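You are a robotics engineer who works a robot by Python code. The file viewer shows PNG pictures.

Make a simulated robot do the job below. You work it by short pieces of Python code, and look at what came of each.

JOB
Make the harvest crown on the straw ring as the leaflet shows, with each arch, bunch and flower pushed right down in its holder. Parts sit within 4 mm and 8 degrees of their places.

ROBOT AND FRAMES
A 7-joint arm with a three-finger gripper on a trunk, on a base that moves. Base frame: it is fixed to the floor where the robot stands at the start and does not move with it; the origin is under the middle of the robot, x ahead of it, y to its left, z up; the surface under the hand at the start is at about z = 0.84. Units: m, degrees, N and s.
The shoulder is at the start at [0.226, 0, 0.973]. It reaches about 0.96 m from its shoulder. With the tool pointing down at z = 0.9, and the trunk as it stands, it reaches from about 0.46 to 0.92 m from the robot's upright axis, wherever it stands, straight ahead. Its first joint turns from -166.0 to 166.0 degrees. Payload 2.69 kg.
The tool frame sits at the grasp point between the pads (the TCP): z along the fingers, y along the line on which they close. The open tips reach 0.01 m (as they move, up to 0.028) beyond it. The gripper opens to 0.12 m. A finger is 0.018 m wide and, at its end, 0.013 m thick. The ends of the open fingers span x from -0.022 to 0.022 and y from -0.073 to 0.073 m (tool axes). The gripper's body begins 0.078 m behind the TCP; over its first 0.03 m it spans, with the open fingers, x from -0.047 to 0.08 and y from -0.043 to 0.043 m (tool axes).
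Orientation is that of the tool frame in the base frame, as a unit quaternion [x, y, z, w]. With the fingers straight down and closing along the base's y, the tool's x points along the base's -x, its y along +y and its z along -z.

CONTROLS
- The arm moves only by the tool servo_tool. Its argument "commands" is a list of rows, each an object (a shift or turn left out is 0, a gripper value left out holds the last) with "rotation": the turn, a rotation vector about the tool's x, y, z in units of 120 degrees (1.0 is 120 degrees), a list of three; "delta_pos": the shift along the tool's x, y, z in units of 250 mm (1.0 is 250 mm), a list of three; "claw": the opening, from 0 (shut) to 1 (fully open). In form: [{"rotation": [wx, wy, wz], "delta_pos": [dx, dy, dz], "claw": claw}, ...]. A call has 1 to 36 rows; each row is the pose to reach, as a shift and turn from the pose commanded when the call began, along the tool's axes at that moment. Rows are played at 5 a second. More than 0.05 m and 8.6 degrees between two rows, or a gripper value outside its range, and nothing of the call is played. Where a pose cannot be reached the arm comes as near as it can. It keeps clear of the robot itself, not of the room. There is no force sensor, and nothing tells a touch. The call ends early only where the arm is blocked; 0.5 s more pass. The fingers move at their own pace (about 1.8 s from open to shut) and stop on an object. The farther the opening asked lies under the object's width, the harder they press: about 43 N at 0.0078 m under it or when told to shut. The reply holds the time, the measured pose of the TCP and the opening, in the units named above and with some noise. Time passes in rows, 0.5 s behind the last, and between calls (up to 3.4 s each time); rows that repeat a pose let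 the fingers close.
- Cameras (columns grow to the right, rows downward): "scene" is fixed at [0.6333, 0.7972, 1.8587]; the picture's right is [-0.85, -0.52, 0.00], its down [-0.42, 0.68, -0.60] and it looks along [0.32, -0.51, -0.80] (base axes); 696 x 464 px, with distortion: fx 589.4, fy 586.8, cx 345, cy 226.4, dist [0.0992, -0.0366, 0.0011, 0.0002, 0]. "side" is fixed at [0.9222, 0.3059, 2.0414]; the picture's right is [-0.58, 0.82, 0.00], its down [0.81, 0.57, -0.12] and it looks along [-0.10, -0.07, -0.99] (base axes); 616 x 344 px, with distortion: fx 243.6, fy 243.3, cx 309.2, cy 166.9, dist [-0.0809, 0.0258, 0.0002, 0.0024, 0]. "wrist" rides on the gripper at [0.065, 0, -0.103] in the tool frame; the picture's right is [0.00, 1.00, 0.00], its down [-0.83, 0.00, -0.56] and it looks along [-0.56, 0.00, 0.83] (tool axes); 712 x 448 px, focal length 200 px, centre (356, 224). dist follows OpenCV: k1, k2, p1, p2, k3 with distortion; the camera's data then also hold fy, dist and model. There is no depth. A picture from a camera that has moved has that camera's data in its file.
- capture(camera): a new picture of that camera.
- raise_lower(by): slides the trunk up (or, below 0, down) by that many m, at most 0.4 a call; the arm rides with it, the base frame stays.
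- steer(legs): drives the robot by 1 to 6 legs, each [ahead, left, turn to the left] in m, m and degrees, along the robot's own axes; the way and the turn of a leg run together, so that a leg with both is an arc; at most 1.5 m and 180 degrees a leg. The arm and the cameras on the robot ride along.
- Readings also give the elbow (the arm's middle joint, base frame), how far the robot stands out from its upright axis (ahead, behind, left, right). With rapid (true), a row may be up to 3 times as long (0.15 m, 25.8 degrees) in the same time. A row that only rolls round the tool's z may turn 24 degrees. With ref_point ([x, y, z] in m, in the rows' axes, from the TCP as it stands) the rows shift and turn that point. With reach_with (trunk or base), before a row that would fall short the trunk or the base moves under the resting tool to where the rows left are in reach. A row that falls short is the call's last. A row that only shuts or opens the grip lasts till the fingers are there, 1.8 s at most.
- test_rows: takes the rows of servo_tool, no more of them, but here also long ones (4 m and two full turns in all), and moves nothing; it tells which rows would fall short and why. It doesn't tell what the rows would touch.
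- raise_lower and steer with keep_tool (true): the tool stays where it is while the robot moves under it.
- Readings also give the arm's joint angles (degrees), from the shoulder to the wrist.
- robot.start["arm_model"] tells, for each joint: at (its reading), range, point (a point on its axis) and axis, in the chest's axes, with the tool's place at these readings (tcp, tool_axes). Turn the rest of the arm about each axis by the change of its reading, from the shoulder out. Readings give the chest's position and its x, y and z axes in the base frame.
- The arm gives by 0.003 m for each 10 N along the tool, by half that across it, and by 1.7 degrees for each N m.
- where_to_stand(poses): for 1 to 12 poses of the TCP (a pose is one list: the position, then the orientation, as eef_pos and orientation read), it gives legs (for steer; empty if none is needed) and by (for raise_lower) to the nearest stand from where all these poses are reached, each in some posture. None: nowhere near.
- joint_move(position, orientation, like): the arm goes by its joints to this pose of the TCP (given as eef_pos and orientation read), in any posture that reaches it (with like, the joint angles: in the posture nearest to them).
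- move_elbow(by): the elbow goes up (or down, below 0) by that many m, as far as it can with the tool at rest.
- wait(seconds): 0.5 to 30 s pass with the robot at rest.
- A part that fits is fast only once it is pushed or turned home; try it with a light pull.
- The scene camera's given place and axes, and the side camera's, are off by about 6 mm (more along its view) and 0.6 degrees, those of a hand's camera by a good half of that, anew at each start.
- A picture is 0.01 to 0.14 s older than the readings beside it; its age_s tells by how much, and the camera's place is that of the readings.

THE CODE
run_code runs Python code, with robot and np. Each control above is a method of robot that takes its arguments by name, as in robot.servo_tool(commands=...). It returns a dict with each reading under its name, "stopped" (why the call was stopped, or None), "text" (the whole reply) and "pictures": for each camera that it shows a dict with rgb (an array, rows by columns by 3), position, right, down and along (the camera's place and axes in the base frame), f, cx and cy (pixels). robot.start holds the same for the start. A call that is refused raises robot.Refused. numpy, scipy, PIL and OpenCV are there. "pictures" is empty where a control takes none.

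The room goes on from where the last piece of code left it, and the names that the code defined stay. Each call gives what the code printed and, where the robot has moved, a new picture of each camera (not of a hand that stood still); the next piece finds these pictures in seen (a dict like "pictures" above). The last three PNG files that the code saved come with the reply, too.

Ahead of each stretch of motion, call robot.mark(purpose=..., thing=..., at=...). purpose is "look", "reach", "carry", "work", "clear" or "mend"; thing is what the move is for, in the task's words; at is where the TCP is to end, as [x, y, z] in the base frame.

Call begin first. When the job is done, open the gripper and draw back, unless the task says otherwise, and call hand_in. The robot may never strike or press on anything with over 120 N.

Request:
begin()

```text
The code runs in /workdir/runs/start0.
time_s: 0.0
eef_pos: [0.5731, -0.0271, 1.0771]
orientation: [0.0, 1.0, 0.0, -0.001]
finger_gap: 0.1198
joint angles: [66.5, 115.1, -52.0, 106.4, -51.7, 114.5, -122.7]
elbow: [0.3796, -0.2793, 1.1436]
trunk travel left (down, up): [-0.55, 0.063]
robot x, y, heading: [0.0038, -0.0023, 0.1]
stands out: [0.624, 0.306, 0.306, 0.348]
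chest position: [0.1284, -0.0003, 0.9729]
chest axes: [[1.0, 0.0, 0.0], [0.0, 1.0, 0.0], [0.0, 0.0, 1.0]]
at 0 s; pictures: scene, wrist, side
```

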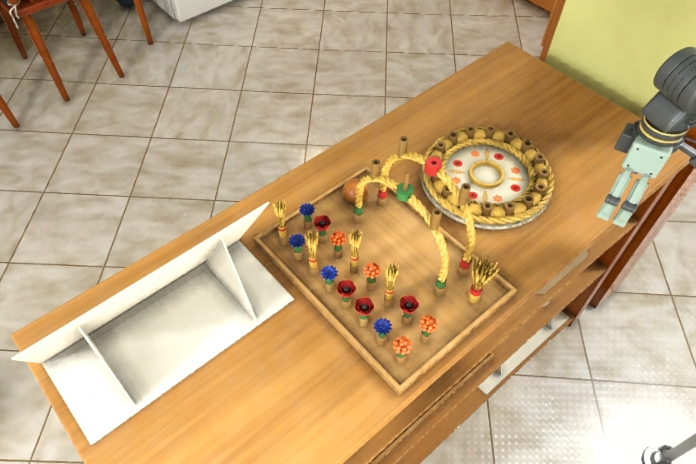

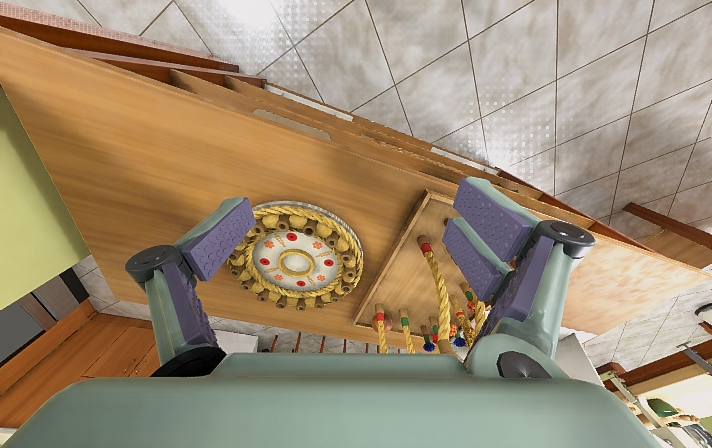

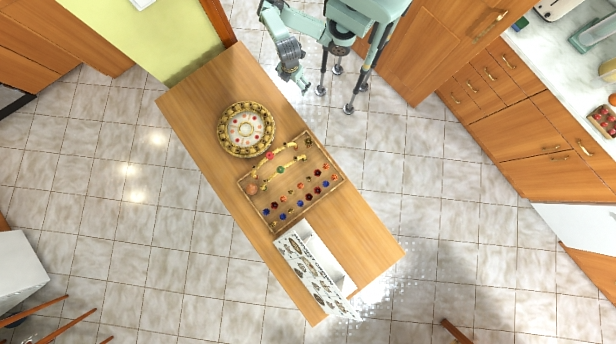

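```python
from PIL import Image
import cv2, json
print(robot.start.keys())
print(robot.start['text'])
print(robot.start['arm_model'])
P=robot.start['pictures']
for k,v in P.items():
    print(k,{a:(b if a!='rgb' else b.shape) for a,b in v.items()})
def crop(img,x0,y0,x1,y1,s,name):
    im=Image.fromarray(np.asarray(img,dtype=np.uint8)).crop((x0,y0,x1,y1)).resize((int((x1-x0)*s),int((y1-y0)*s)),Image.LANCZOS); im.save(name)
crop(P['scene']['rgb'],240,110,570,400,4,'a.png')
crop(P['side']['rgb'],200,80,400,340,5,'b.png')
```

```text
dict_keys(['stopped', 'text', 'time_s', 'eef_pos', 'orientation', 'finger_gap', 'joint angles', 'elbow', 'trunk travel left (down, up)', 'robot x, y, heading', 'stands out', 'chest position', 'chest axes', 'pictures', 'arm_model'])
time_s: 0.0
eef_pos: [0.5731, -0.0271, 1.0771]
orientation: [0.0, 1.0, 0.0, -0.001]
finger_gap: 0.1198
joint angles: [66.5, 115.1, -52.0, 106.4, -51.7, 114.5, -122.7]
elbow: [0.3796, -0.2793, 1.1436]
trunk travel left (down, up): [-0.55, 0.063]
robot x, y, heading: [0.0038, -0.0023, 0.1]
stands out: [0.624, 0.306, 0.306, 0.348]
chest position: [0.1284, -0.0003, 0.9729]
chest axes: [[1.0, 0.0, 0.0], [0.0, 1.0, 0.0], [0.0, 0.0, 1.0]]
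{'at': [66.47, 115.1, -52.05, 106.36, -51.73, 114.49, -122.74], 'range': [[-164.0, 164.0], [-66.0, 124.0], [-147.0, 147.0], [2.0, 147.0], [-164.0, 164.0], [-115.0, 115.0], [-172.0, 172.0]], 'point': [[0.1, 0.0, 0.1], [0.1, 0.0, 0.0], [0.1391, -0.0897, 0.0458], [0.252, -0.2794, 0.1724], [0.327, -0.2138, 0.24], [0.4475, -0.0264, 0.3416], [0.4475, -0.0264, 0.2716]], 'axis': [[0.0, 0.0, -1.0], [-0.9168, -0.3993, 0.0], [0.3616, -0.8303, 0.4242], [-0.6974, 0.0611, 0.7141], [0.4919, 0.7654, 0.4149], [-0.8412, 0.5408, -0.0004], [0.0006, 0.0002, -1.0]], 'slides': [False, False, False, False, False, False, False], 'tcp': [0.4476, -0.0264, 0.1062], 'tool_axes': [[-1.0, 0.0, -0.0006], [0.0, 1.0, 0.0002], [0.0006, 0.0002, -1.0]]}
scene {'position': array([0.6333, 0.7972, 1.8587]), 'right': array([-0.8513, -0.5247,  0.    ]), 'down': array([-0.4182,  0.6784, -0.6041]), 'along': array([ 0.317 , -0.5142, -0.7969]), 'f': 589.4, 'cx': 345.0, 'cy': 226.4, 'fy': 586.8, 'dist': array([ 0.0992, -0.0366,  0.0011,  0.0002,  0.    ]), 'model': 'radial', 'age_s': 0.026, 'rgb': (464, 696, 3)}
wrist {'position': array([ 0.5089, -0.0274,  1.182 ]), 'right': array([-4.4e-03,  1.0e+00,  3.0e-04]), 'down': array([0.8301, 0.0035, 0.5576]), 'along': array([ 0.5576,  0.0027, -0.8301]), 'f': 200.1, 'cx': 356.0, 'cy': 224.0, 'age_s': 0.02, 'rgb': (448, 712, 3)}
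side {'position': array([0.9222, 0.3059, 2.0414]), 'right': array([-0.5751,  0.8181,  0.    ]), 'down': array([ 0.8122,  0.571 , -0.1196]), 'along': array([-0.0978, -0.0688, -0.9928]), 'f': 243.6, 'cx': 309.2, 'cy': 166.9, 'fy': 243.3, 'dist': array([-0.0809,  0.0258,  0.0002,  0.0024,  0.    ]), 'model': 'radial', 'age_s': 0.039, 'rgb': (344, 616, 3)}
at 0 s; pictures: a.png, b.png
```

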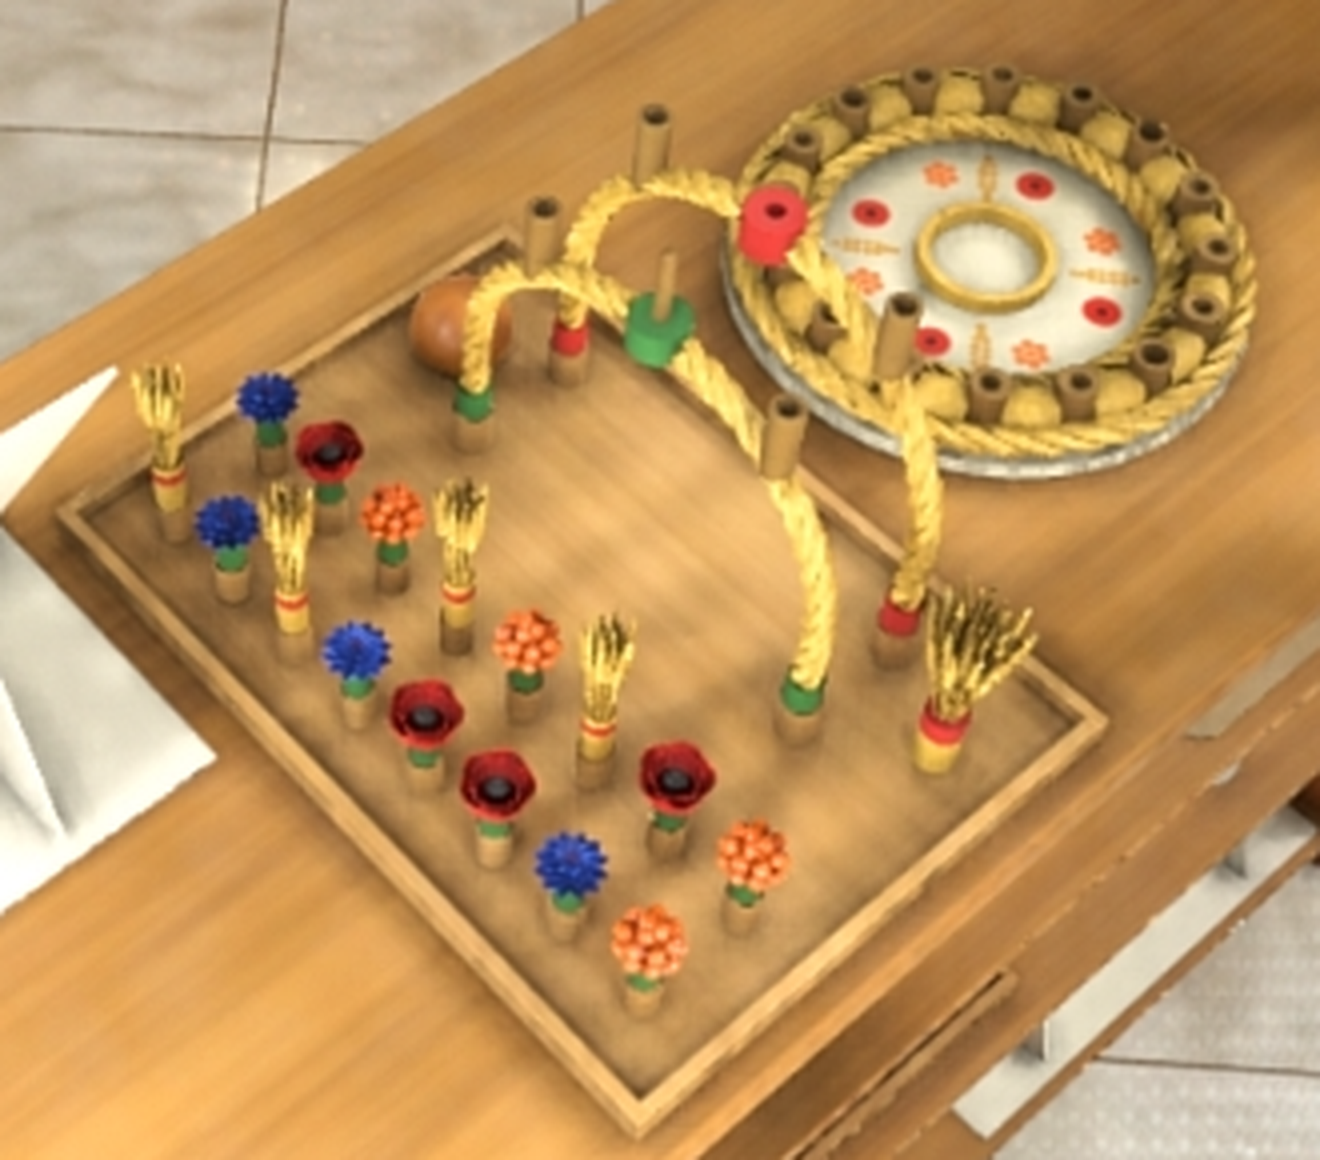

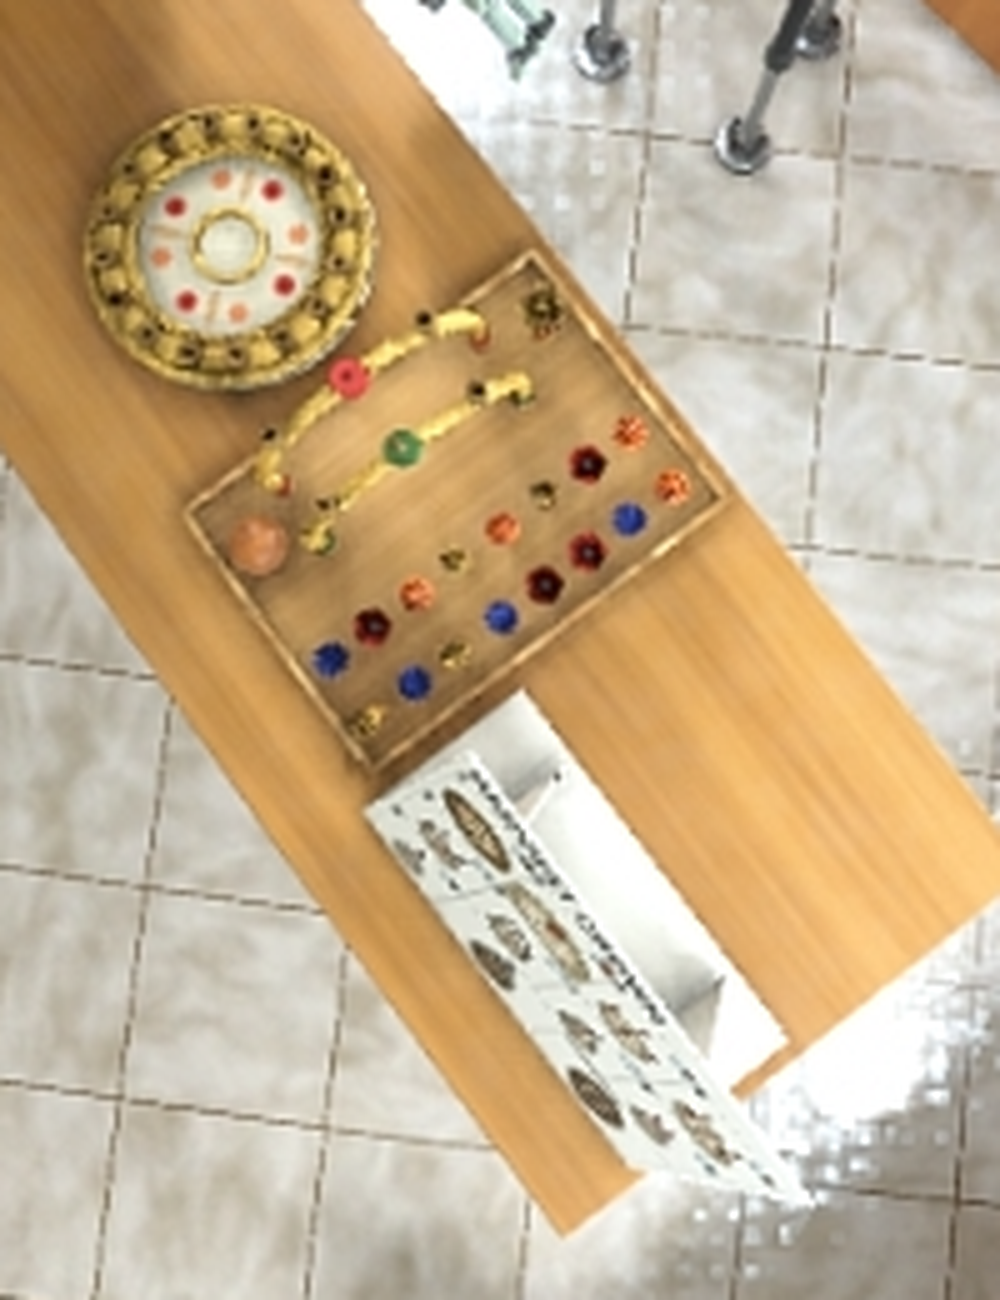

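```python
from scipy.spatial.transform import Rotation as Rot
np.set_printoptions(precision=4,suppress=True)
def Kd(c):
    K=np.array([[c['f'],0,c['cx']],[0,c.get('fy',c['f']),c['cy']],[0,0,1.]]); d=np.array(c.get('dist',np.zeros(5)),float); return K,d
def RC(c): return np.array([c['right'],c['down'],c['along']],float)
def ray(c,u,v):
    K,d=Kd(c); p=cv2.undistortPoints(np.array([[[u,v]]],float),K,d)[0,0]
    r=RC(c).T@np.array([p[0],p[1],1]); return np.array(c['position'],float),r/np.linalg.norm(r)
def onz(c,u,v,z):
    o,r=ray(c,u,v); return o+r*(z-o[2])/r[2]
def proj(c,X):
    X=np.atleast_2d(np.array(X,float)); K,d=Kd(c); Y=(X-np.array(c['position']))@RC(c).T
    return cv2.projectPoints(Y.reshape(-1,1,3),np.zeros(3),np.zeros(3),K,d)[0].reshape(-1,2)
def tri(obs):
    A=np.zeros((3,3));b=np.zeros(3);rs=[]
    for c,u,v in obs:
        o,r=ray(c,u,v);M=np.eye(3)-np.outer(r,r);A+=M;b+=M@o;rs.append((o,M))
    X=np.linalg.solve(A,b); return X,[float(np.linalg.norm(M@(X-o))) for o,M in rs]
S=P['scene'];D=P['side'];W=P['wrist']
def sa(u,v): return (S,240+(u+.5)/4-.5,110+(v+.5)/4-.5)
def sb(u,v): return (D,200+(u+.5)/5-.5,80+(v+.5)/5-.5)
for n,o in dict(trayA=[sa(1105,718),sb(533,252)],trayB=[sa(640,1120),sb(726,497)],trayC=[sa(60,512),sb(371,775)],trayD=[sa(508,228),sb(185,513)],
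  ringc=[sa(986,256),sb(231,245),(W,296,262)],red=[sa(775,210),sb(349,377)],green=[sa(661,318),sb(403,447)],
  leafTopA=[sa(116,370),sb(366,808)],leafbase=[sa(215,757),sb(523,690)],leafTopB=[(S,11,359),sb(812,1203)],leafbase2=[(S,91,444),sb(790,1045)]).items():
    print(n,tri(o))
for n,(u,v) in dict(a=(156,100),b=(238,42),c=(406,254),d=(312,327)).items():
    print(n,onz(D,u,v,0.84))
print(onz(S,507,42,.84),onz(S,12,337,.84))
for n,(u,v) in dict(f1=(320,90),f2=(348,109),f3=(363,87),f4=(337,69),cabc=(414,107),cab2=(437,90),cab3=(525,202),x=(50,272),ch=(100,312),ch2=(445,322),wall=(168,90),o=(115,78)).items():
    print(n,onz(D,u,v,0.0))
crop(D['rgb'],0,0,616,344,2.5,'b.png')
```

```text
trayA (array([0.6642, 0.1056, 0.857 ]), [0.0023261976797387712, 0.0023261976797388497])
trayB (array([0.7581, 0.4027, 0.8528]), [0.004886827476619794, 0.004886827476619788])
trayC (array([1.1726, 0.2751, 0.8597]), [0.003953483949675225, 0.0039534839496750025])
trayD (array([ 1.0747, -0.0205,  0.863 ]), [0.0037359751744989317, 0.0037359751744992925])
ringc (array([ 0.8345, -0.1559,  0.8508]), [0.005805689920085698, 0.006165927416106482, 0.0065206212923918745])
red (array([0.8826, 0.0817, 1.0764]), [0.0032200040263850277, 0.0032200040263849696])
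green (array([0.9033, 0.1472, 1.0536]), [0.0035796793544279797, 0.003579679354428279])
leafTopA (array([1.1453, 0.2794, 1.0037]), [0.0205329945340468, 0.02053299453404686])
leafbase (array([1.0245, 0.3478, 0.8461]), [0.004371808324225868, 0.004371808324225826])
leafTopB (array([1.1897, 0.7323, 1.1072]), [0.004570464442866274, 0.004570464442866109])
leafbase2 (array([1.1512, 0.7466, 0.85  ]), [0.002483564127771262, 0.00248356412777095])
a [ 0.9807 -0.6564  0.84  ]
b [ 0.4655 -0.4917  0.84  ]
c [0.8828 0.8515 0.84  ]
d [1.4231 0.6727 0.84  ]
[ 0.9943 -0.6501  0.84  ] [1.4281 0.6825 0.84  ]
f1 [ 0.105  -0.1525  0.    ]
f2 [0.1086 0.148  0.    ]
f3 [-0.1399  0.143   0.    ]
f4 [-0.1489 -0.1426  0.    ]
cabc [-0.2493  0.6147  0.    ]
cab2 [-0.5121  0.703   0.    ]
cab3 [-0.1041  1.873   0.    ]
x [ 2.7489 -1.1392  0.    ]
ch [ 2.7366 -0.5703  0.    ]
ch2 [1.1307 1.8052 0.    ]
wall [ 0.8842 -1.2964  0.    ]
o [ 1.0827 -1.811   0.    ]
at 0 s; pictures: b.png
```

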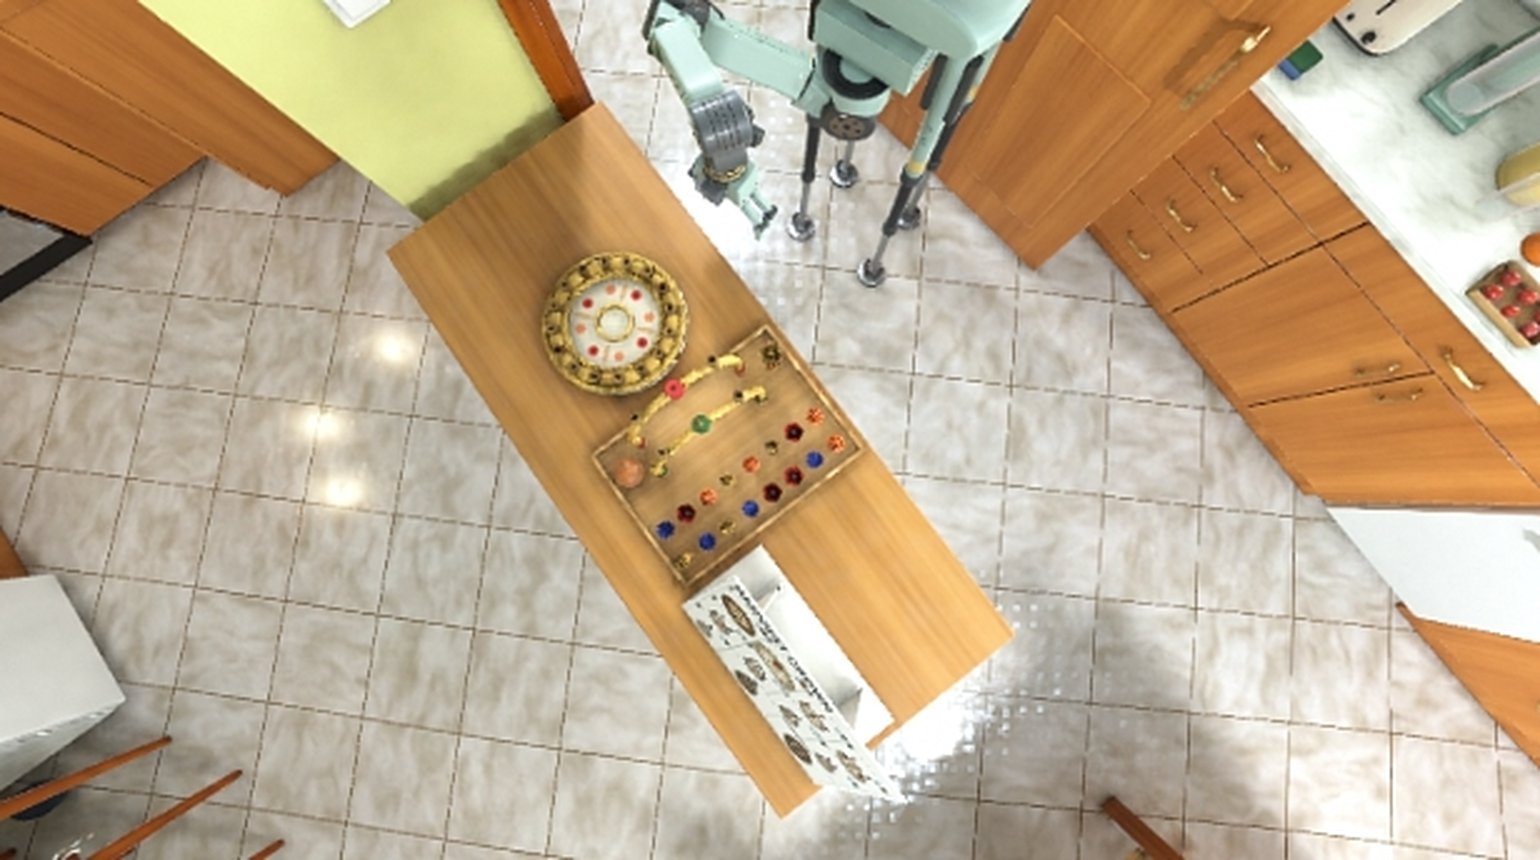

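```python
def avg(cam,n):
    acc=[];
    for i in range(n):
        c=robot.capture(camera=cam)['pictures'][cam]; acc.append(c['rgb'].astype(np.float32))
    c=dict(c); c['rgb']=np.mean(acc,0); return c,acc
D0,accD=avg('side',10); S0,accS=avg('scene',10)
print(np.std(accD,0).mean(),np.std(accS,0).mean())
print(tri([sa(116,370),sb(470,752)]))
print(tri([sa(2,520),sb(366,808)]), onz(*sb(366,808),0.85), onz(*sb(630,1165),0.85))
def u8(a): return np.clip(a,0,255).astype(np.uint8)
src=np.array([sb(812,1203)[1:],sb(470,752)[1:],sb(366,808)[1:],sb(630,1165)[1:]],np.float32)
dst=np.array([[0,0],[1200,0],[1200,760],[0,760]],np.float32)+20
H=cv2.getPerspectiveTransform(src,dst)
Image.fromarray(u8(cv2.warpPerspective(D0['rgb'],H,(1240,800),flags=cv2.INTER_CUBIC))).save('a.png')
crop(u8(S0['rgb']),400,110,570,250,8,'b.png')
crop(u8(S0['rgb']),330,120,520,320,7,'c.png')
```

```text
0.71271557 0.7044587
(array([1.0634, 0.3329, 1.1058]), [0.0036392964026381895, 0.0036392964026379887])
(array([1.2031, 0.2887, 0.8465]), [0.003309831090146493, 0.003309831090146436]) [1.1994 0.2869 0.85  ] [1.3273 0.6838 0.85  ]
at 0 s; pictures: a.png, b.png, c.png
```

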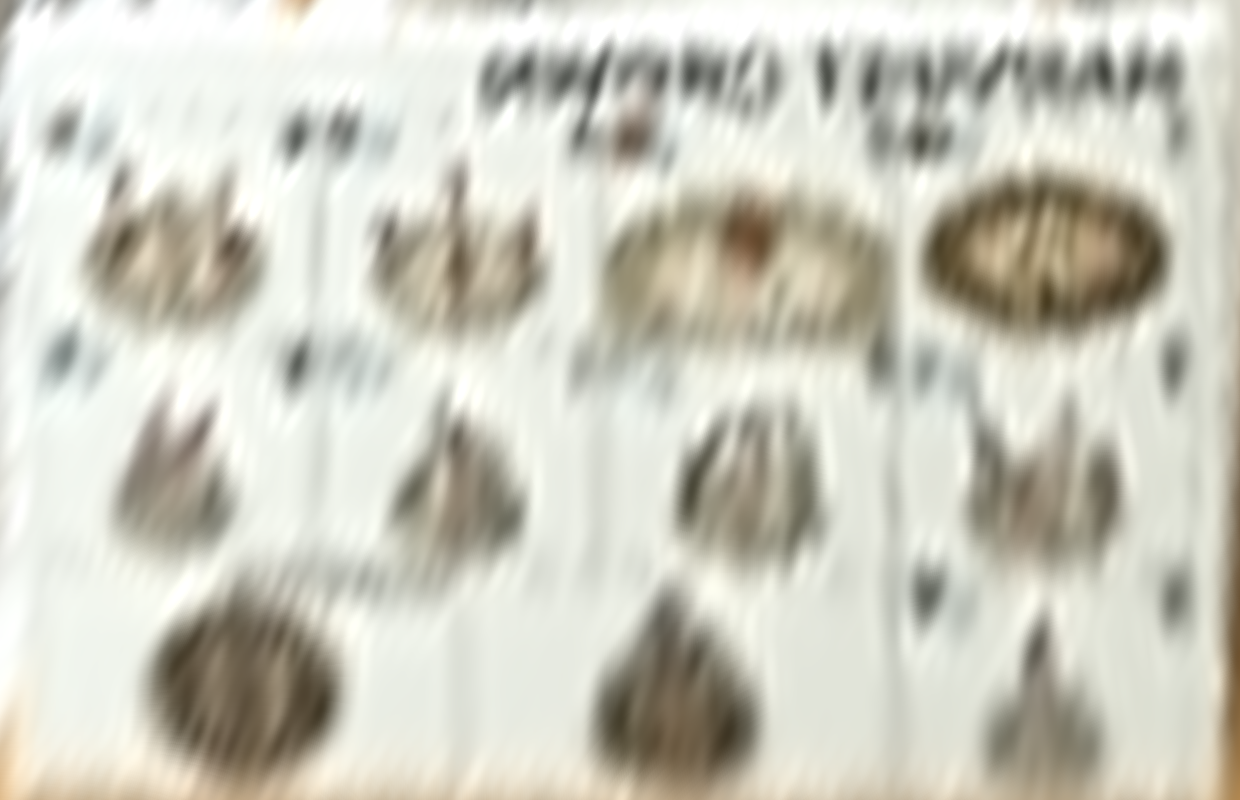

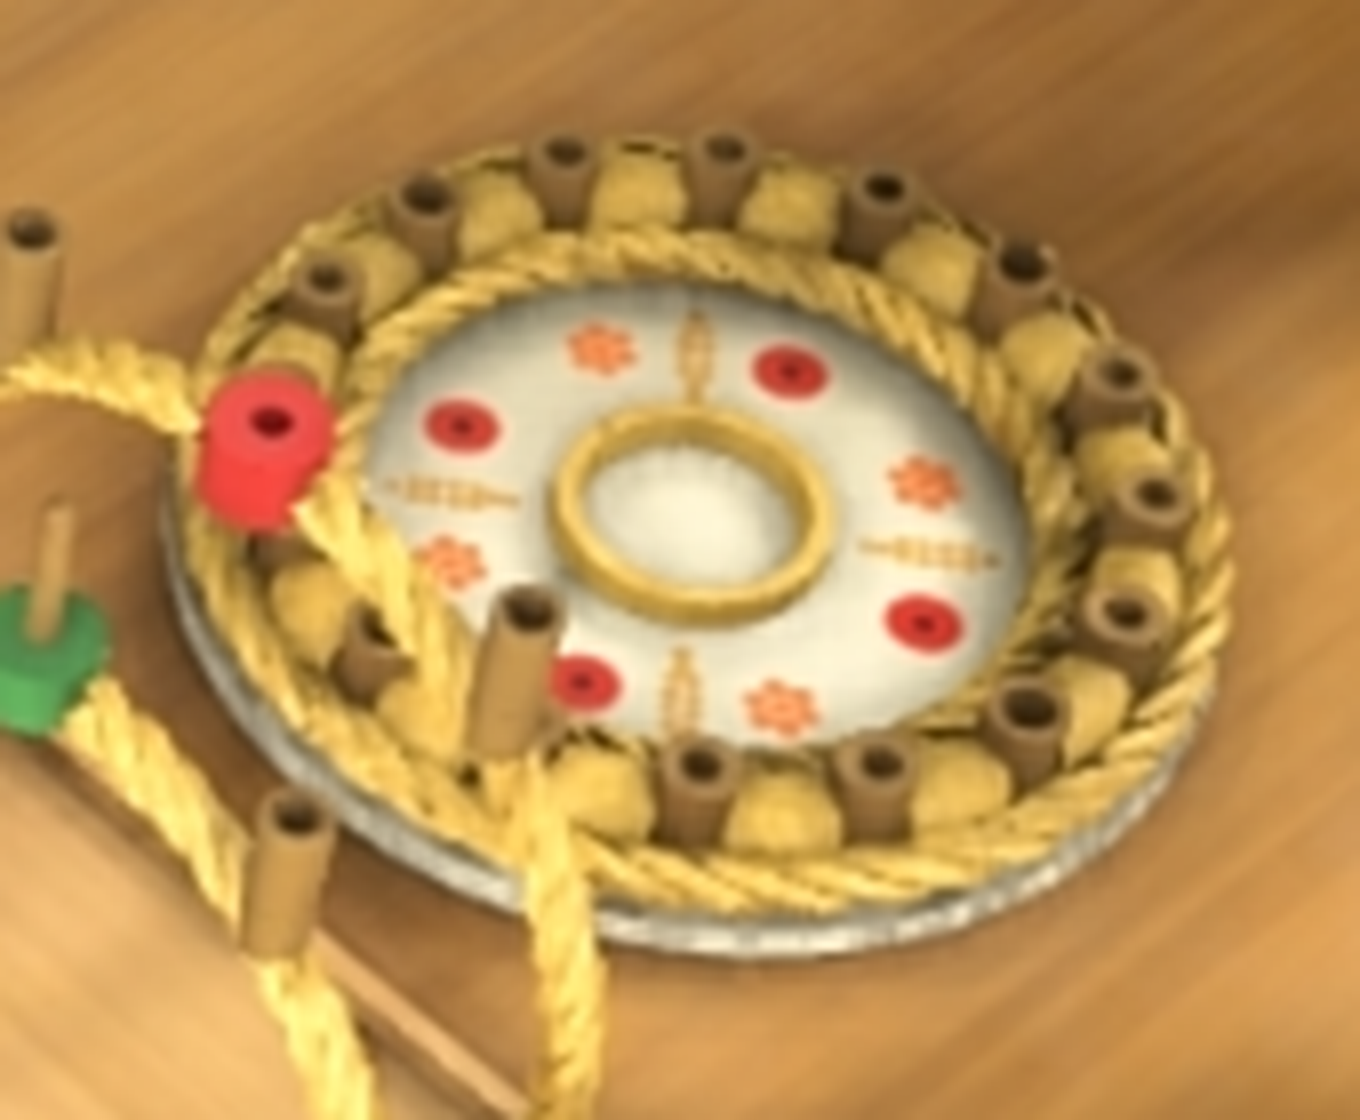

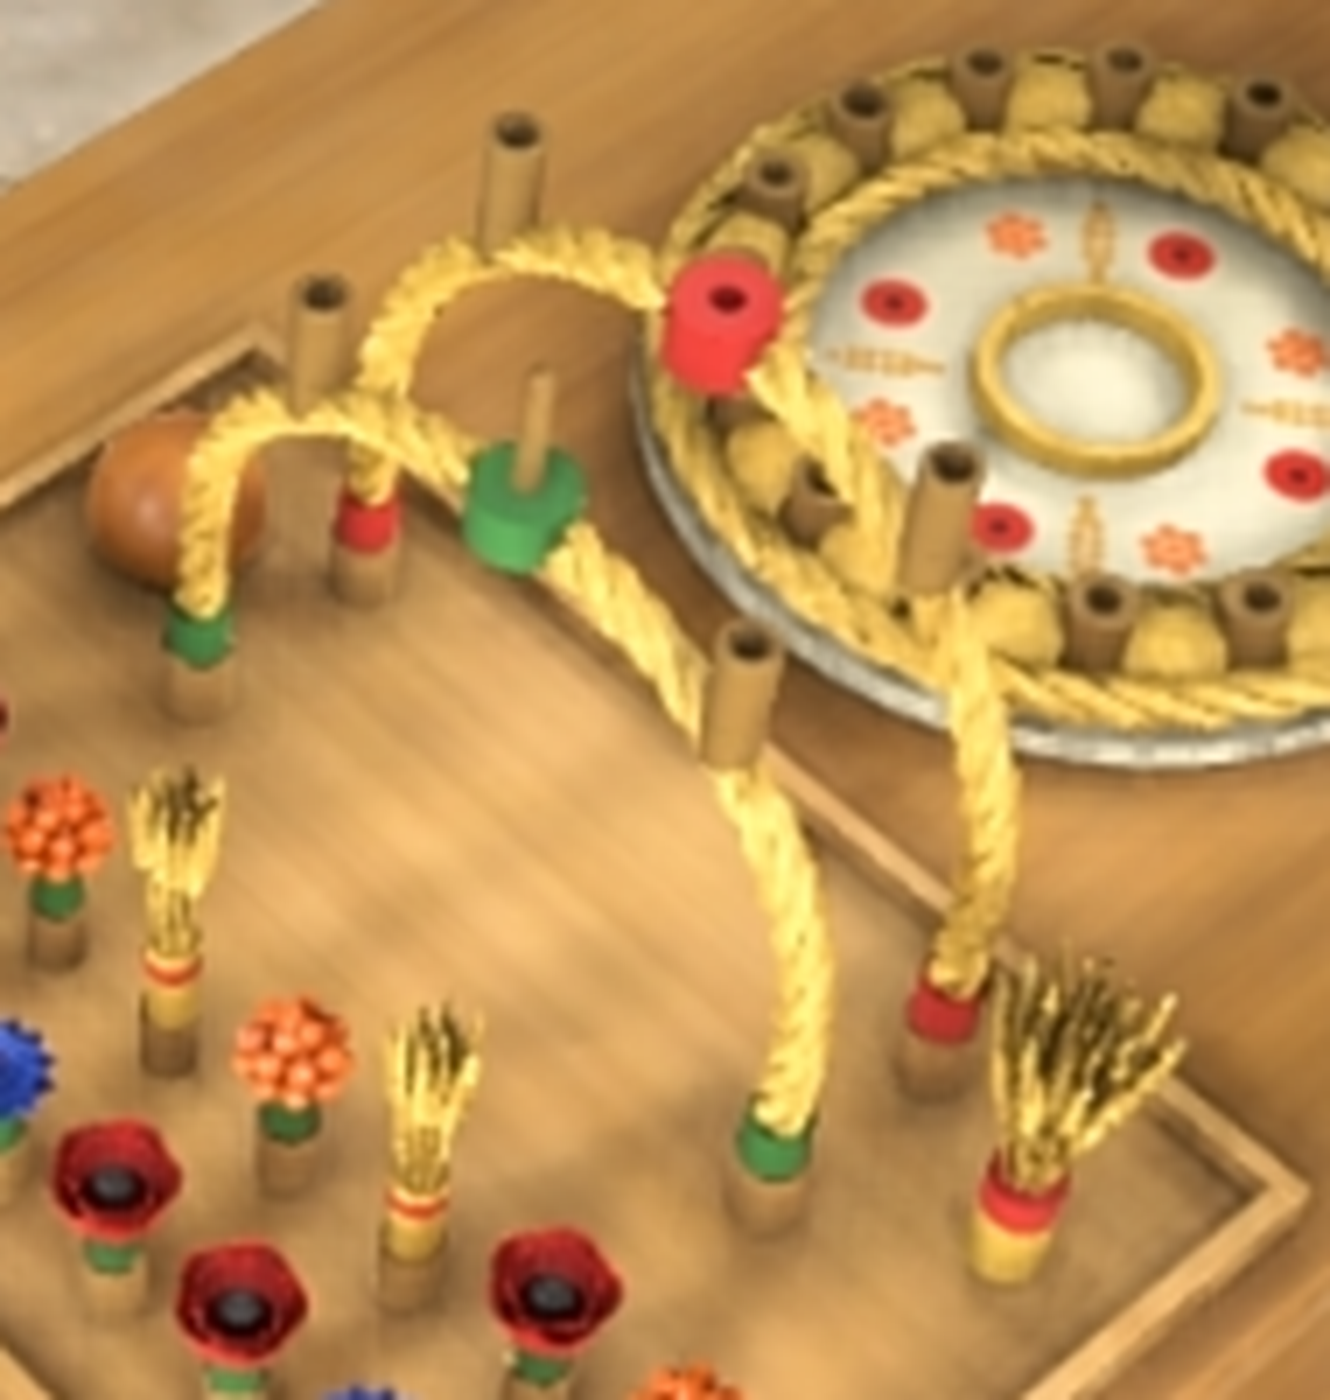

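```python
import time,datetime
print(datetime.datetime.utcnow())
r=robot.capture(camera='wrist'); print(r['text'])
E=np.array([robot.capture(camera='wrist')['eef_pos'] for i in range(8)]); print(E.mean(0),E.std(0))
AM=robot.start['arm_model']
q0=np.array(AM['at']); JP=np.array(AM['point']); JA=np.array(AM['axis']); JA/=np.linalg.norm(JA,axis=1)[:,None]; JR=np.array(AM['range'])
TA=np.array(AM['tool_axes']).T
def fk(q):
    R=np.eye(3);t=np.zeros(3);pts=[]
    for i in range(7):
        pts.append(R@JP[i]+t)
        Ri=Rot.from_rotvec(JA[i]*np.radians(q[i]-q0[i])).as_matrix()
        t=t+R@(JP[i]-Ri@JP[i]); R=R@Ri
    return R@np.array(AM['tcp'])+t,R@TA,np.array(pts)
print(fk(np.zeros(7)))
TH=np.arctan2(-0.302,0.953)
U=np.array([np.cos(TH),np.sin(TH),0]);V=np.array([-np.sin(TH),np.cos(TH),0]);Z=np.array([0,0,1.])
RT=np.array([U,V,Z]).T
def T2B(p): return RT@np.array(p,float)
def B2T(p): return np.array(p,float)@RT
print(np.degrees(TH))
crop(W['rgb'],200,150,520,380,4,'a.png')
crop(u8(S0['rgb']),420,180,696,464,4,'b.png')
crop(u8(D0['rgb']),240,0,440,140,7,'c.png')
```

```text
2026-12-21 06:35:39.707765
taken
Traceback (most recent call last):
  File "code4", line 5, in <module>
    E=np.array([robot.capture(camera='wrist')['eef_pos'] for i in range(8)]); print(E.mean(0),E.std(0))
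                ~~~~~~~~~~~~~~~~~~~~~~~~~~~~~^^^^^^^^^^^
KeyError: 'eef_pos'
at 0 s; pictures: none, as the robot has not moved
```

```python
print(r.keys())
E=np.array([robot.capture(camera='wrist')['pictures']['wrist']['position'] for i in range(6)]); print(E)
AM=robot.start['arm_model']
q0=np.array(AM['at']); JP=np.array(AM['point']); JA=np.array(AM['axis']); JA/=np.linalg.norm(JA,axis=1)[:,None]; JR=np.array(AM['range'])
TA=np.array(AM['tool_axes']).T
def fk(q):
    R=np.eye(3);t=np.zeros(3);pts=[]
    for i in range(7):
        pts.append(R@JP[i]+t)
        Ri=Rot.from_rotvec(JA[i]*np.radians(q[i]-q0[i])).as_matrix()
        t=t+R@(JP[i]-Ri@JP[i]); R=R@Ri
    return R@np.array(AM['tcp'])+t,R@TA,np.array(pts)
print(fk(np.zeros(7)))
TH=np.arctan2(-0.302,0.953)
U=np.array([np.cos(TH),np.sin(TH),0]);V=np.array([-np.sin(TH),np.cos(TH),0]);Z=np.array([0,0,1.])
RT=np.array([U,V,Z]).T
def T2B(p): return RT@np.array(p,float)
def B2T(p): return np.array(p,float)@RT
print(np.degrees(TH))
crop(W['rgb'],200,150,520,380,4,'a.png')
crop(u8(S0['rgb']),420,180,696,464,4,'b.png')
crop(u8(D0['rgb']),240,0,440,140,7,'c.png')
```

```text
dict_keys(['stopped', 'text', 'taken', 'pictures'])
[[ 0.5089 -0.0274  1.182 ]
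 [ 0.5089 -0.0274  1.182 ]
 [ 0.5089 -0.0274  1.182 ]
 [ 0.5089 -0.0274  1.182 ]
 [ 0.5089 -0.0274  1.182 ]
 [ 0.5089 -0.0274  1.182 ]]
(array([ 0.1   , -0.    , -0.9555]), array([[-1.    , -0.    , -0.0001],
       [-0.    ,  1.    , -0.    ],
       [ 0.0001, -0.    , -1.    ]]), array([[ 0.1   ,  0.    ,  0.1   ],
       [ 0.1   ,  0.    ,  0.    ],
       [ 0.1   ,  0.    , -0.108 ],
       [ 0.1352, -0.    , -0.3601],
       [ 0.1   , -0.    , -0.4752],
       [ 0.1   ,  0.    , -0.7201],
       [ 0.1001, -0.    , -0.7901]]))
-17.583097125426125
at 0 s; pictures: a.png, b.png, c.png
```

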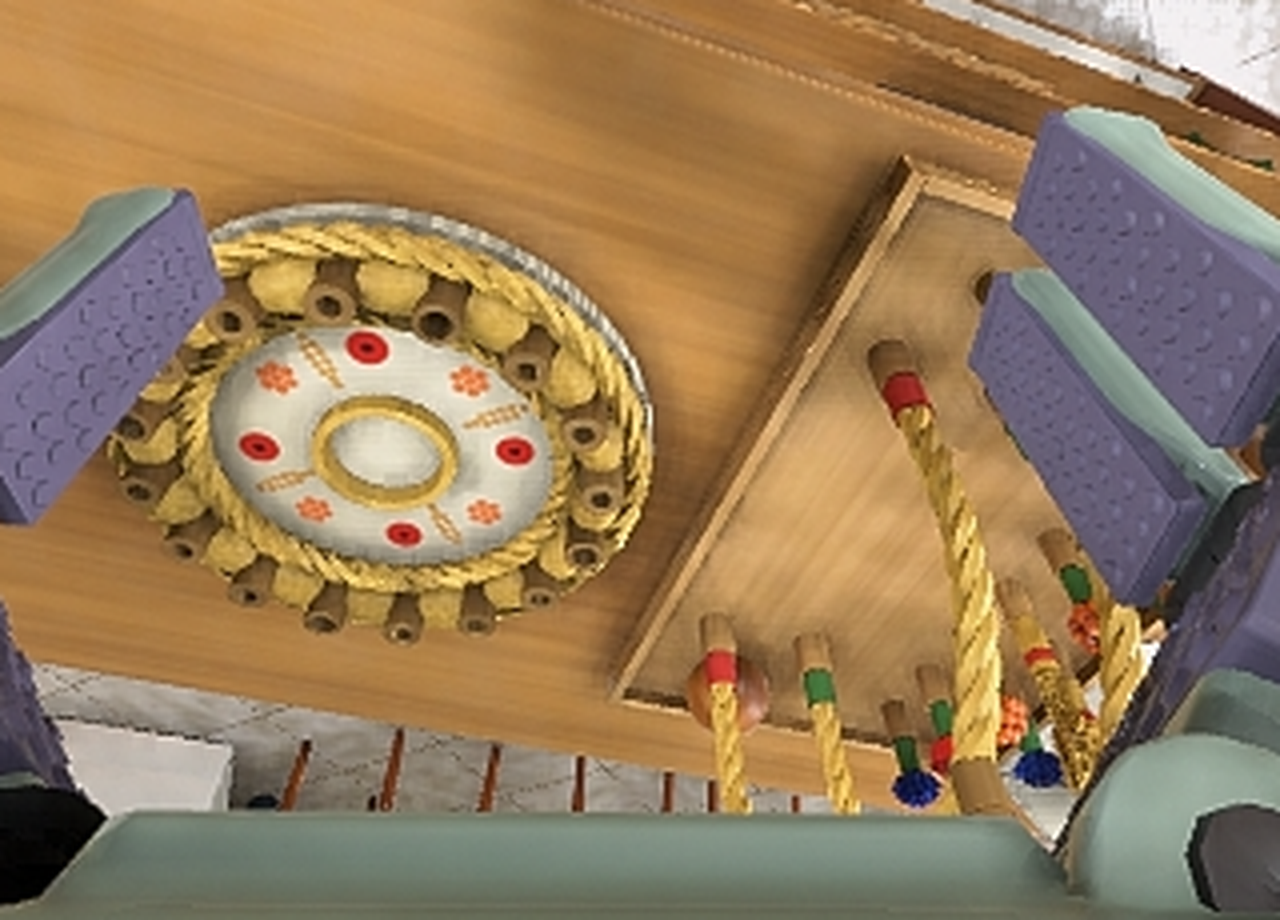

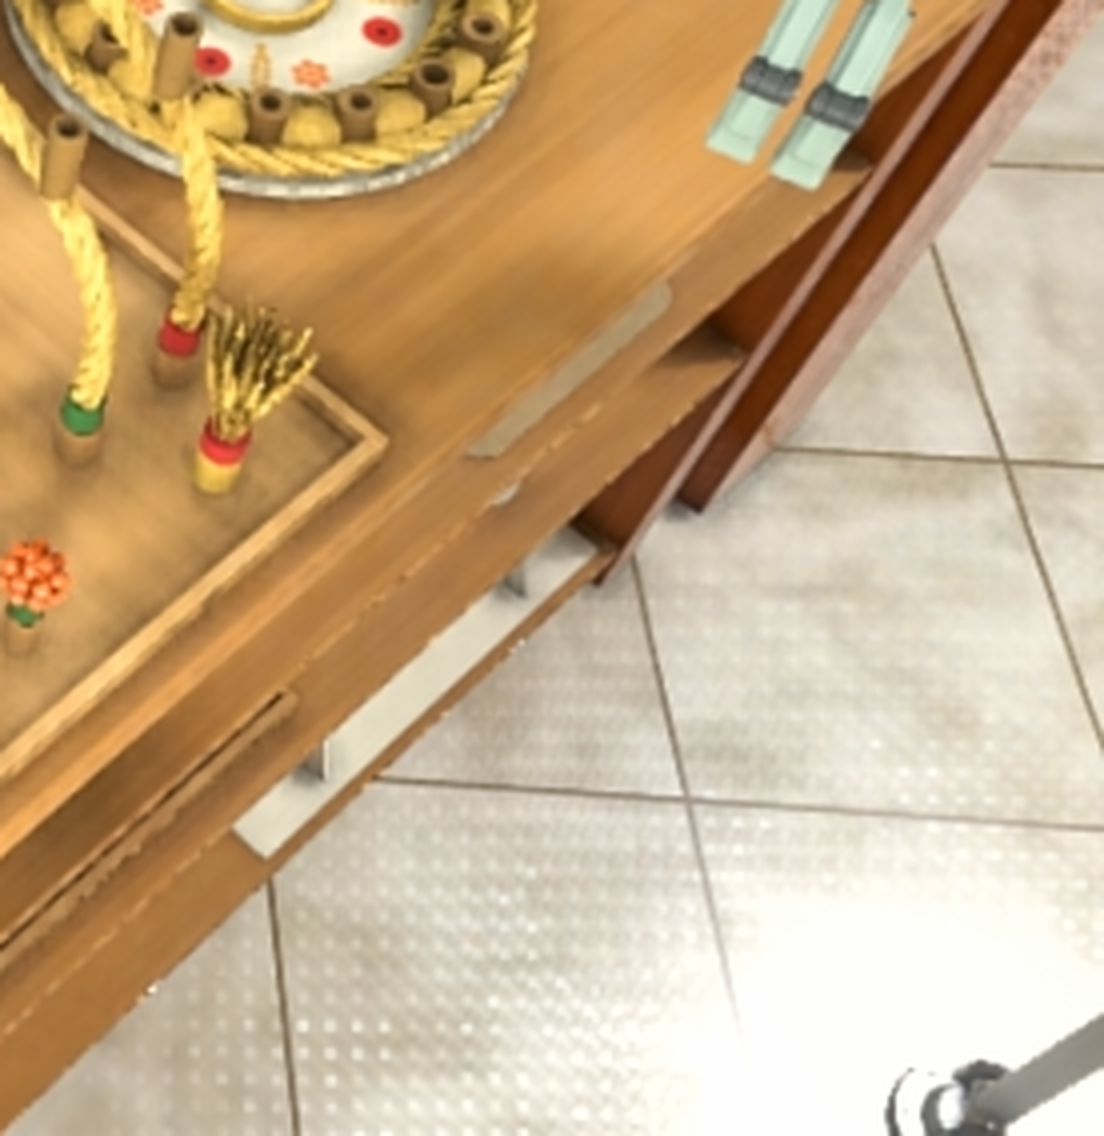

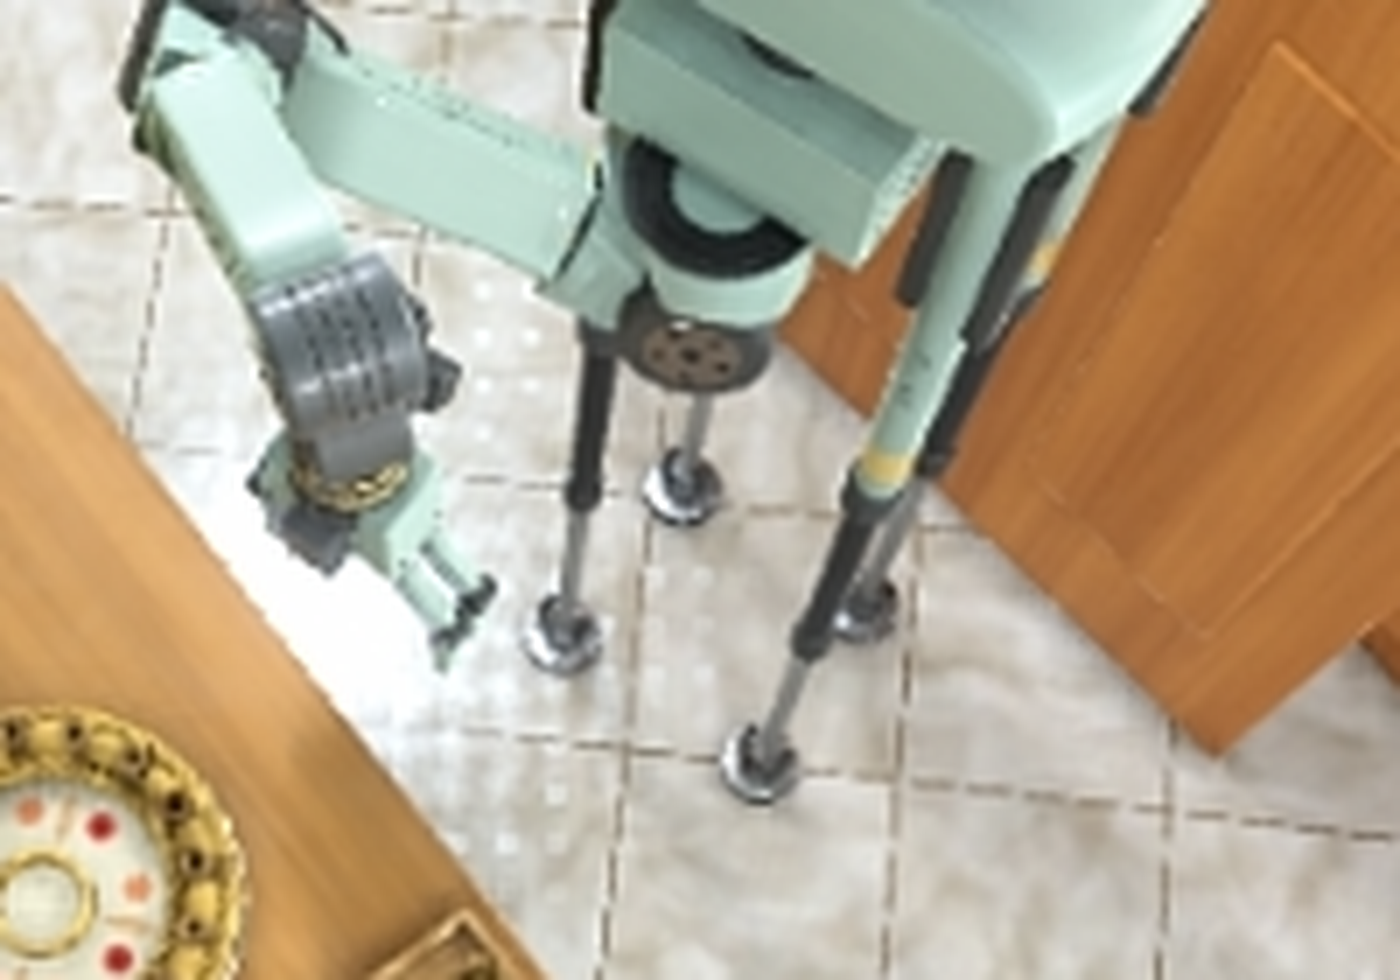

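```python
from scipy.optimize import least_squares
def Rtool(psi,tilt=0,side=0):
    # psi: direction of tool x (camera side) in table frame; tilt>0: fingers lean towards -x (wrist towards +x)
    c,s=np.cos(np.radians(psi)),np.sin(np.radians(psi))
    x=c*U+s*V; z=-Z; y=np.cross(z,x)
    R=np.array([x,y,z]).T
    return R@Rot.from_euler('YX',[-tilt,side],degrees=True).as_matrix()
def ik(p,R,base,cz,seed=None,n=1,rng=np.random.default_rng(0)):
    h=np.radians(base[2]); Rb=Rot.from_euler('z',h).as_matrix()
    c=np.array([base[0],base[1],cz])+Rb@np.array([0.1246,0,0])
    pl=Rb.T@(p-c); Rl=Rb.T@R; out=[]
    mid=JR.mean(1); half=(JR[:,1]-JR[:,0])/2
    def f(q):
        a,b,_=fk(q); return np.r_[(a-pl)*1000,Rot.from_matrix(Rl.T@b).as_rotvec()*300,0.3*((q-mid)/half)**4]
    for i in range(n):
        s=np.array(seed if (seed is not None and i==0) else mid+half*rng.uniform(-.8,.8,7),float)
        s=np.clip(s,JR[:,0]+.1,JR[:,1]-.1)
        o=least_squares(f,s,bounds=(JR[:,0],JR[:,1]),max_nfev=60)
        e=np.linalg.norm(o.fun[:6]); out.append((e,o.x,B2T(c+Rb@fk(o.x)[2][3])))
    out.sort(key=lambda t:t[0]); return out
def basepose(u,v,h=0): 
    p=T2B([u,v,0]); return [p[0],p[1],np.degrees(TH)+h]
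print(Rtool(0,20)[:,2]@RT)
LC=np.array([0.985,0.846,0.978]);LN=np.array([0.872,0,0.489])
for u,z,t in [(1.05,1.03,20),(1.03,1.02,25),(1.04,1.0,20),(1.0,1.05,30),(1.02,1.05,30),(1.05,0.97,25),(0.98,1.15,0),(1.0,1.15,10),(0.85,1.17,0)]:
  for v in (0.75,0.95):
    o=ik(T2B([u,v,z]),Rtool(0,t),basepose(0.26,0.8),1.03,seed=[20,115,-30,50,-20,100,0])[0]
    print(u,v,z,t,round(o[0],2),o[1].round(0),o[2].round(2),'dist',round((np.array([u,v,z])-LC)@LN,3))
def pose7(p,R): return list(map(float,p))+list(map(float,Rot.from_matrix(R).as_quat()))
print(robot.where_to_stand(poses=[pose7(T2B([1.03,v,1.02]),Rtool(0,25)) for v in (0.75,0.95)])['text'])
```

```text
[-0.342   0.     -0.9397]
1.05 0.75 1.03 20 0.0 [  29.  119. -109.   49.  -50.  115.   19.] [0.78 0.67 1.19] dist 0.082
1.05 0.95 1.03 20 0.0 [   7.  117. -110.   41.  -47.  115.   35.] [0.81 0.79 1.18] dist 0.082
1.03 0.75 1.02 25 0.0 [  29.  121. -117.   52.  -42.  115.   18.] [0.78 0.68 1.2 ] dist 0.06
1.03 0.95 1.02 25 0.0 [   8.  118. -115.   45.  -39.  115.   35.] [0.81 0.79 1.19] dist 0.06
1.04 0.75 1.0 20 0.0 [  34.  115. -102.   57.  -55.  113.   24.] [0.78 0.65 1.18] dist 0.059
1.04 0.95 1.0 20 0.0 [  13.  113. -102.   51.  -52.  112.   40.] [0.82 0.76 1.17] dist 0.059
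1.0 0.75 1.05 30 23.73 [  35.  124. -111.   61.  -40.  115.   22.] [0.75 0.65 1.22] dist 0.048
1.0 0.95 1.05 30 9.74 [  10.  124. -120.   51.  -29.  115.   37.] [0.79 0.78 1.22] dist 0.048
1.02 0.75 1.05 30 27.88 [  30.  124. -118.   55.  -38.  115.   19.] [0.77 0.67 1.22] dist 0.066
1.02 0.95 1.05 30 17.14 [   6.  124. -128.   46.  -25.  115.   32.] [0.8  0.79 1.21] dist 0.066
1.05 0.75 0.97 25 0.0 [  28.  113. -111.   49.  -51.  114.   19.] [0.8  0.67 1.16] dist 0.053
1.05 0.95 0.97 25 0.0 [   7.  111. -110.   41.  -47.  114.   35.] [0.83 0.79 1.15] dist 0.053
0.98 0.75 1.15 0 0.0 [ 51. 120. -70.  76. -63. 114.  36.] [0.7  0.58 1.22] dist 0.08
0.98 0.95 1.15 0 0.0 [ 25. 120. -72.  71. -65. 115.  56.] [0.78 0.7  1.22] dist 0.08
1.0 0.75 1.15 10 20.64 [ 45. 124. -83.  66. -55. 115.  30.] [0.72 0.62 1.24] dist 0.097
1.0 0.95 1.15 10 14.5 [ 20. 124. -86.  59. -54. 115.  48.] [0.78 0.73 1.23] dist 0.097
0.85 0.75 1.17 0 0.0 [ 69. 121. -55.  98. -50. 115.  48.] [0.62 0.53 1.23] dist -0.024
0.85 0.95 1.17 0 0.0 [ 36. 121. -58.  93. -53. 115.  75.] [0.74 0.65 1.23] dist -0.024
legs: [[1.125, 1.125, 0.0], [0.0, 0.0, -60.0]]
by: 0.0
at 0 s; pictures: scene, wrist, side
```

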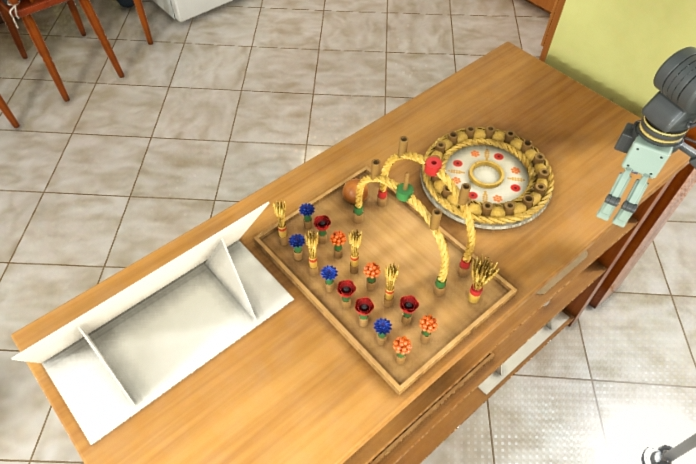

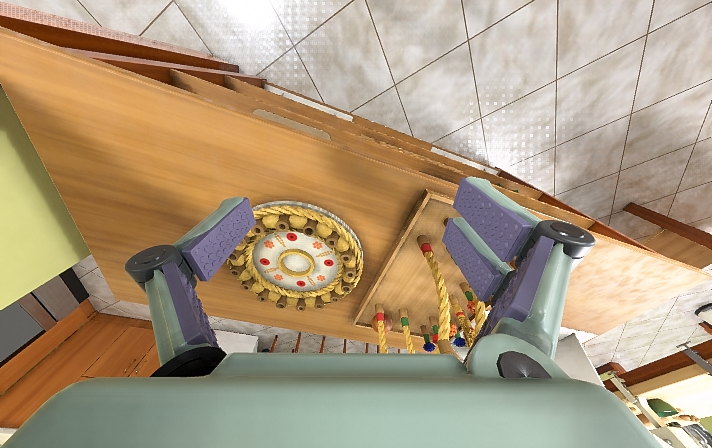

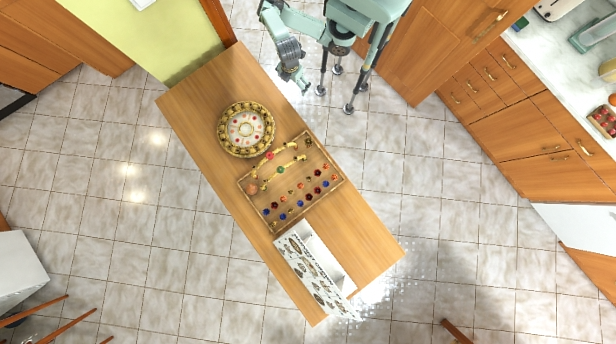

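```python
last=robot.start
def leg_to(u,v,h=0):
    x,y,hd=last['robot x, y, heading']; tgt=basepose(u,v,h)
    d=Rot.from_euler('z',-hd,degrees=True).apply([tgt[0]-x,tgt[1]-y,0])[:2]; th=np.radians(tgt[2]-hd)
    if abs(th)>1e-4:
        Vm=np.array([[np.sin(th),-(1-np.cos(th))],[1-np.cos(th),np.sin(th)]])/th; d=np.linalg.solve(Vm,d)
    return [float(d[0]),float(d[1]),float(np.degrees(th))]
def L(p): return [float(x) for x in p]
robot.mark(purpose='look',thing='leaflet',at=L(T2B([1.04,0.85,1.02])))
last=robot.raise_lower(by=0.06); print(last['text'])
lg=leg_to(0.255,0.80); print(lg)
last=robot.steer(legs=[lg]); print(last['text'])
x,y,hd=last['robot x, y, heading']; print(B2T([x,y,0]),hd-np.degrees(TH),B2T(last['eef_pos']))
```

```text
time_s: 1.3
eef_pos: [0.5744, -0.0263, 1.1392]
orientation: [0.0, 1.0, 0.0, -0.001]
finger_gap: 0.1198
joint angles: [66.5, 115.1, -52.1, 106.4, -51.8, 114.4, -122.7]
elbow: [0.3786, -0.2823, 1.2048]
trunk travel left (down, up): [-0.61, 0.003]
robot x, y, heading: [0.0038, -0.0023, 0.1]
stands out: [0.624, 0.306, 0.306, 0.348]
chest position: [0.1268, 0.0005, 1.0326]
chest axes: [[1.0, 0.0, -0.0002], [0.0, 1.0, 0.0], [0.0002, 0.0, 1.0]]
[0.37230224732210515, 0.7559922154594078, -17.683097125426126]
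time_s: 7.7
eef_pos: [1.0247, 0.4761, 1.1387]
orientation: [0.159, 0.987, 0.0, 0.001]
finger_gap: 0.1198
joint angles: [66.5, 115.1, -52.1, 106.3, -51.7, 114.5, -122.7]
elbow: [0.7585, 0.2963, 1.2098]
trunk travel left (down, up): [-0.61, 0.003]
robot x, y, heading: [0.4872, 0.6787, -18.2]
stands out: [0.624, 0.306, 0.306, 0.348]
chest position: [0.6094, 0.6415, 1.0343]
chest axes: [[0.9491, -0.315, 0.0], [0.315, 0.9491, -0.0002], [0.0, 0.0002, 1.0]]
[0.2594 0.7942 0.    ] -0.6169028745738743 [0.833  0.7634 1.1387]
at 8 s; pictures: scene, wrist, side
```

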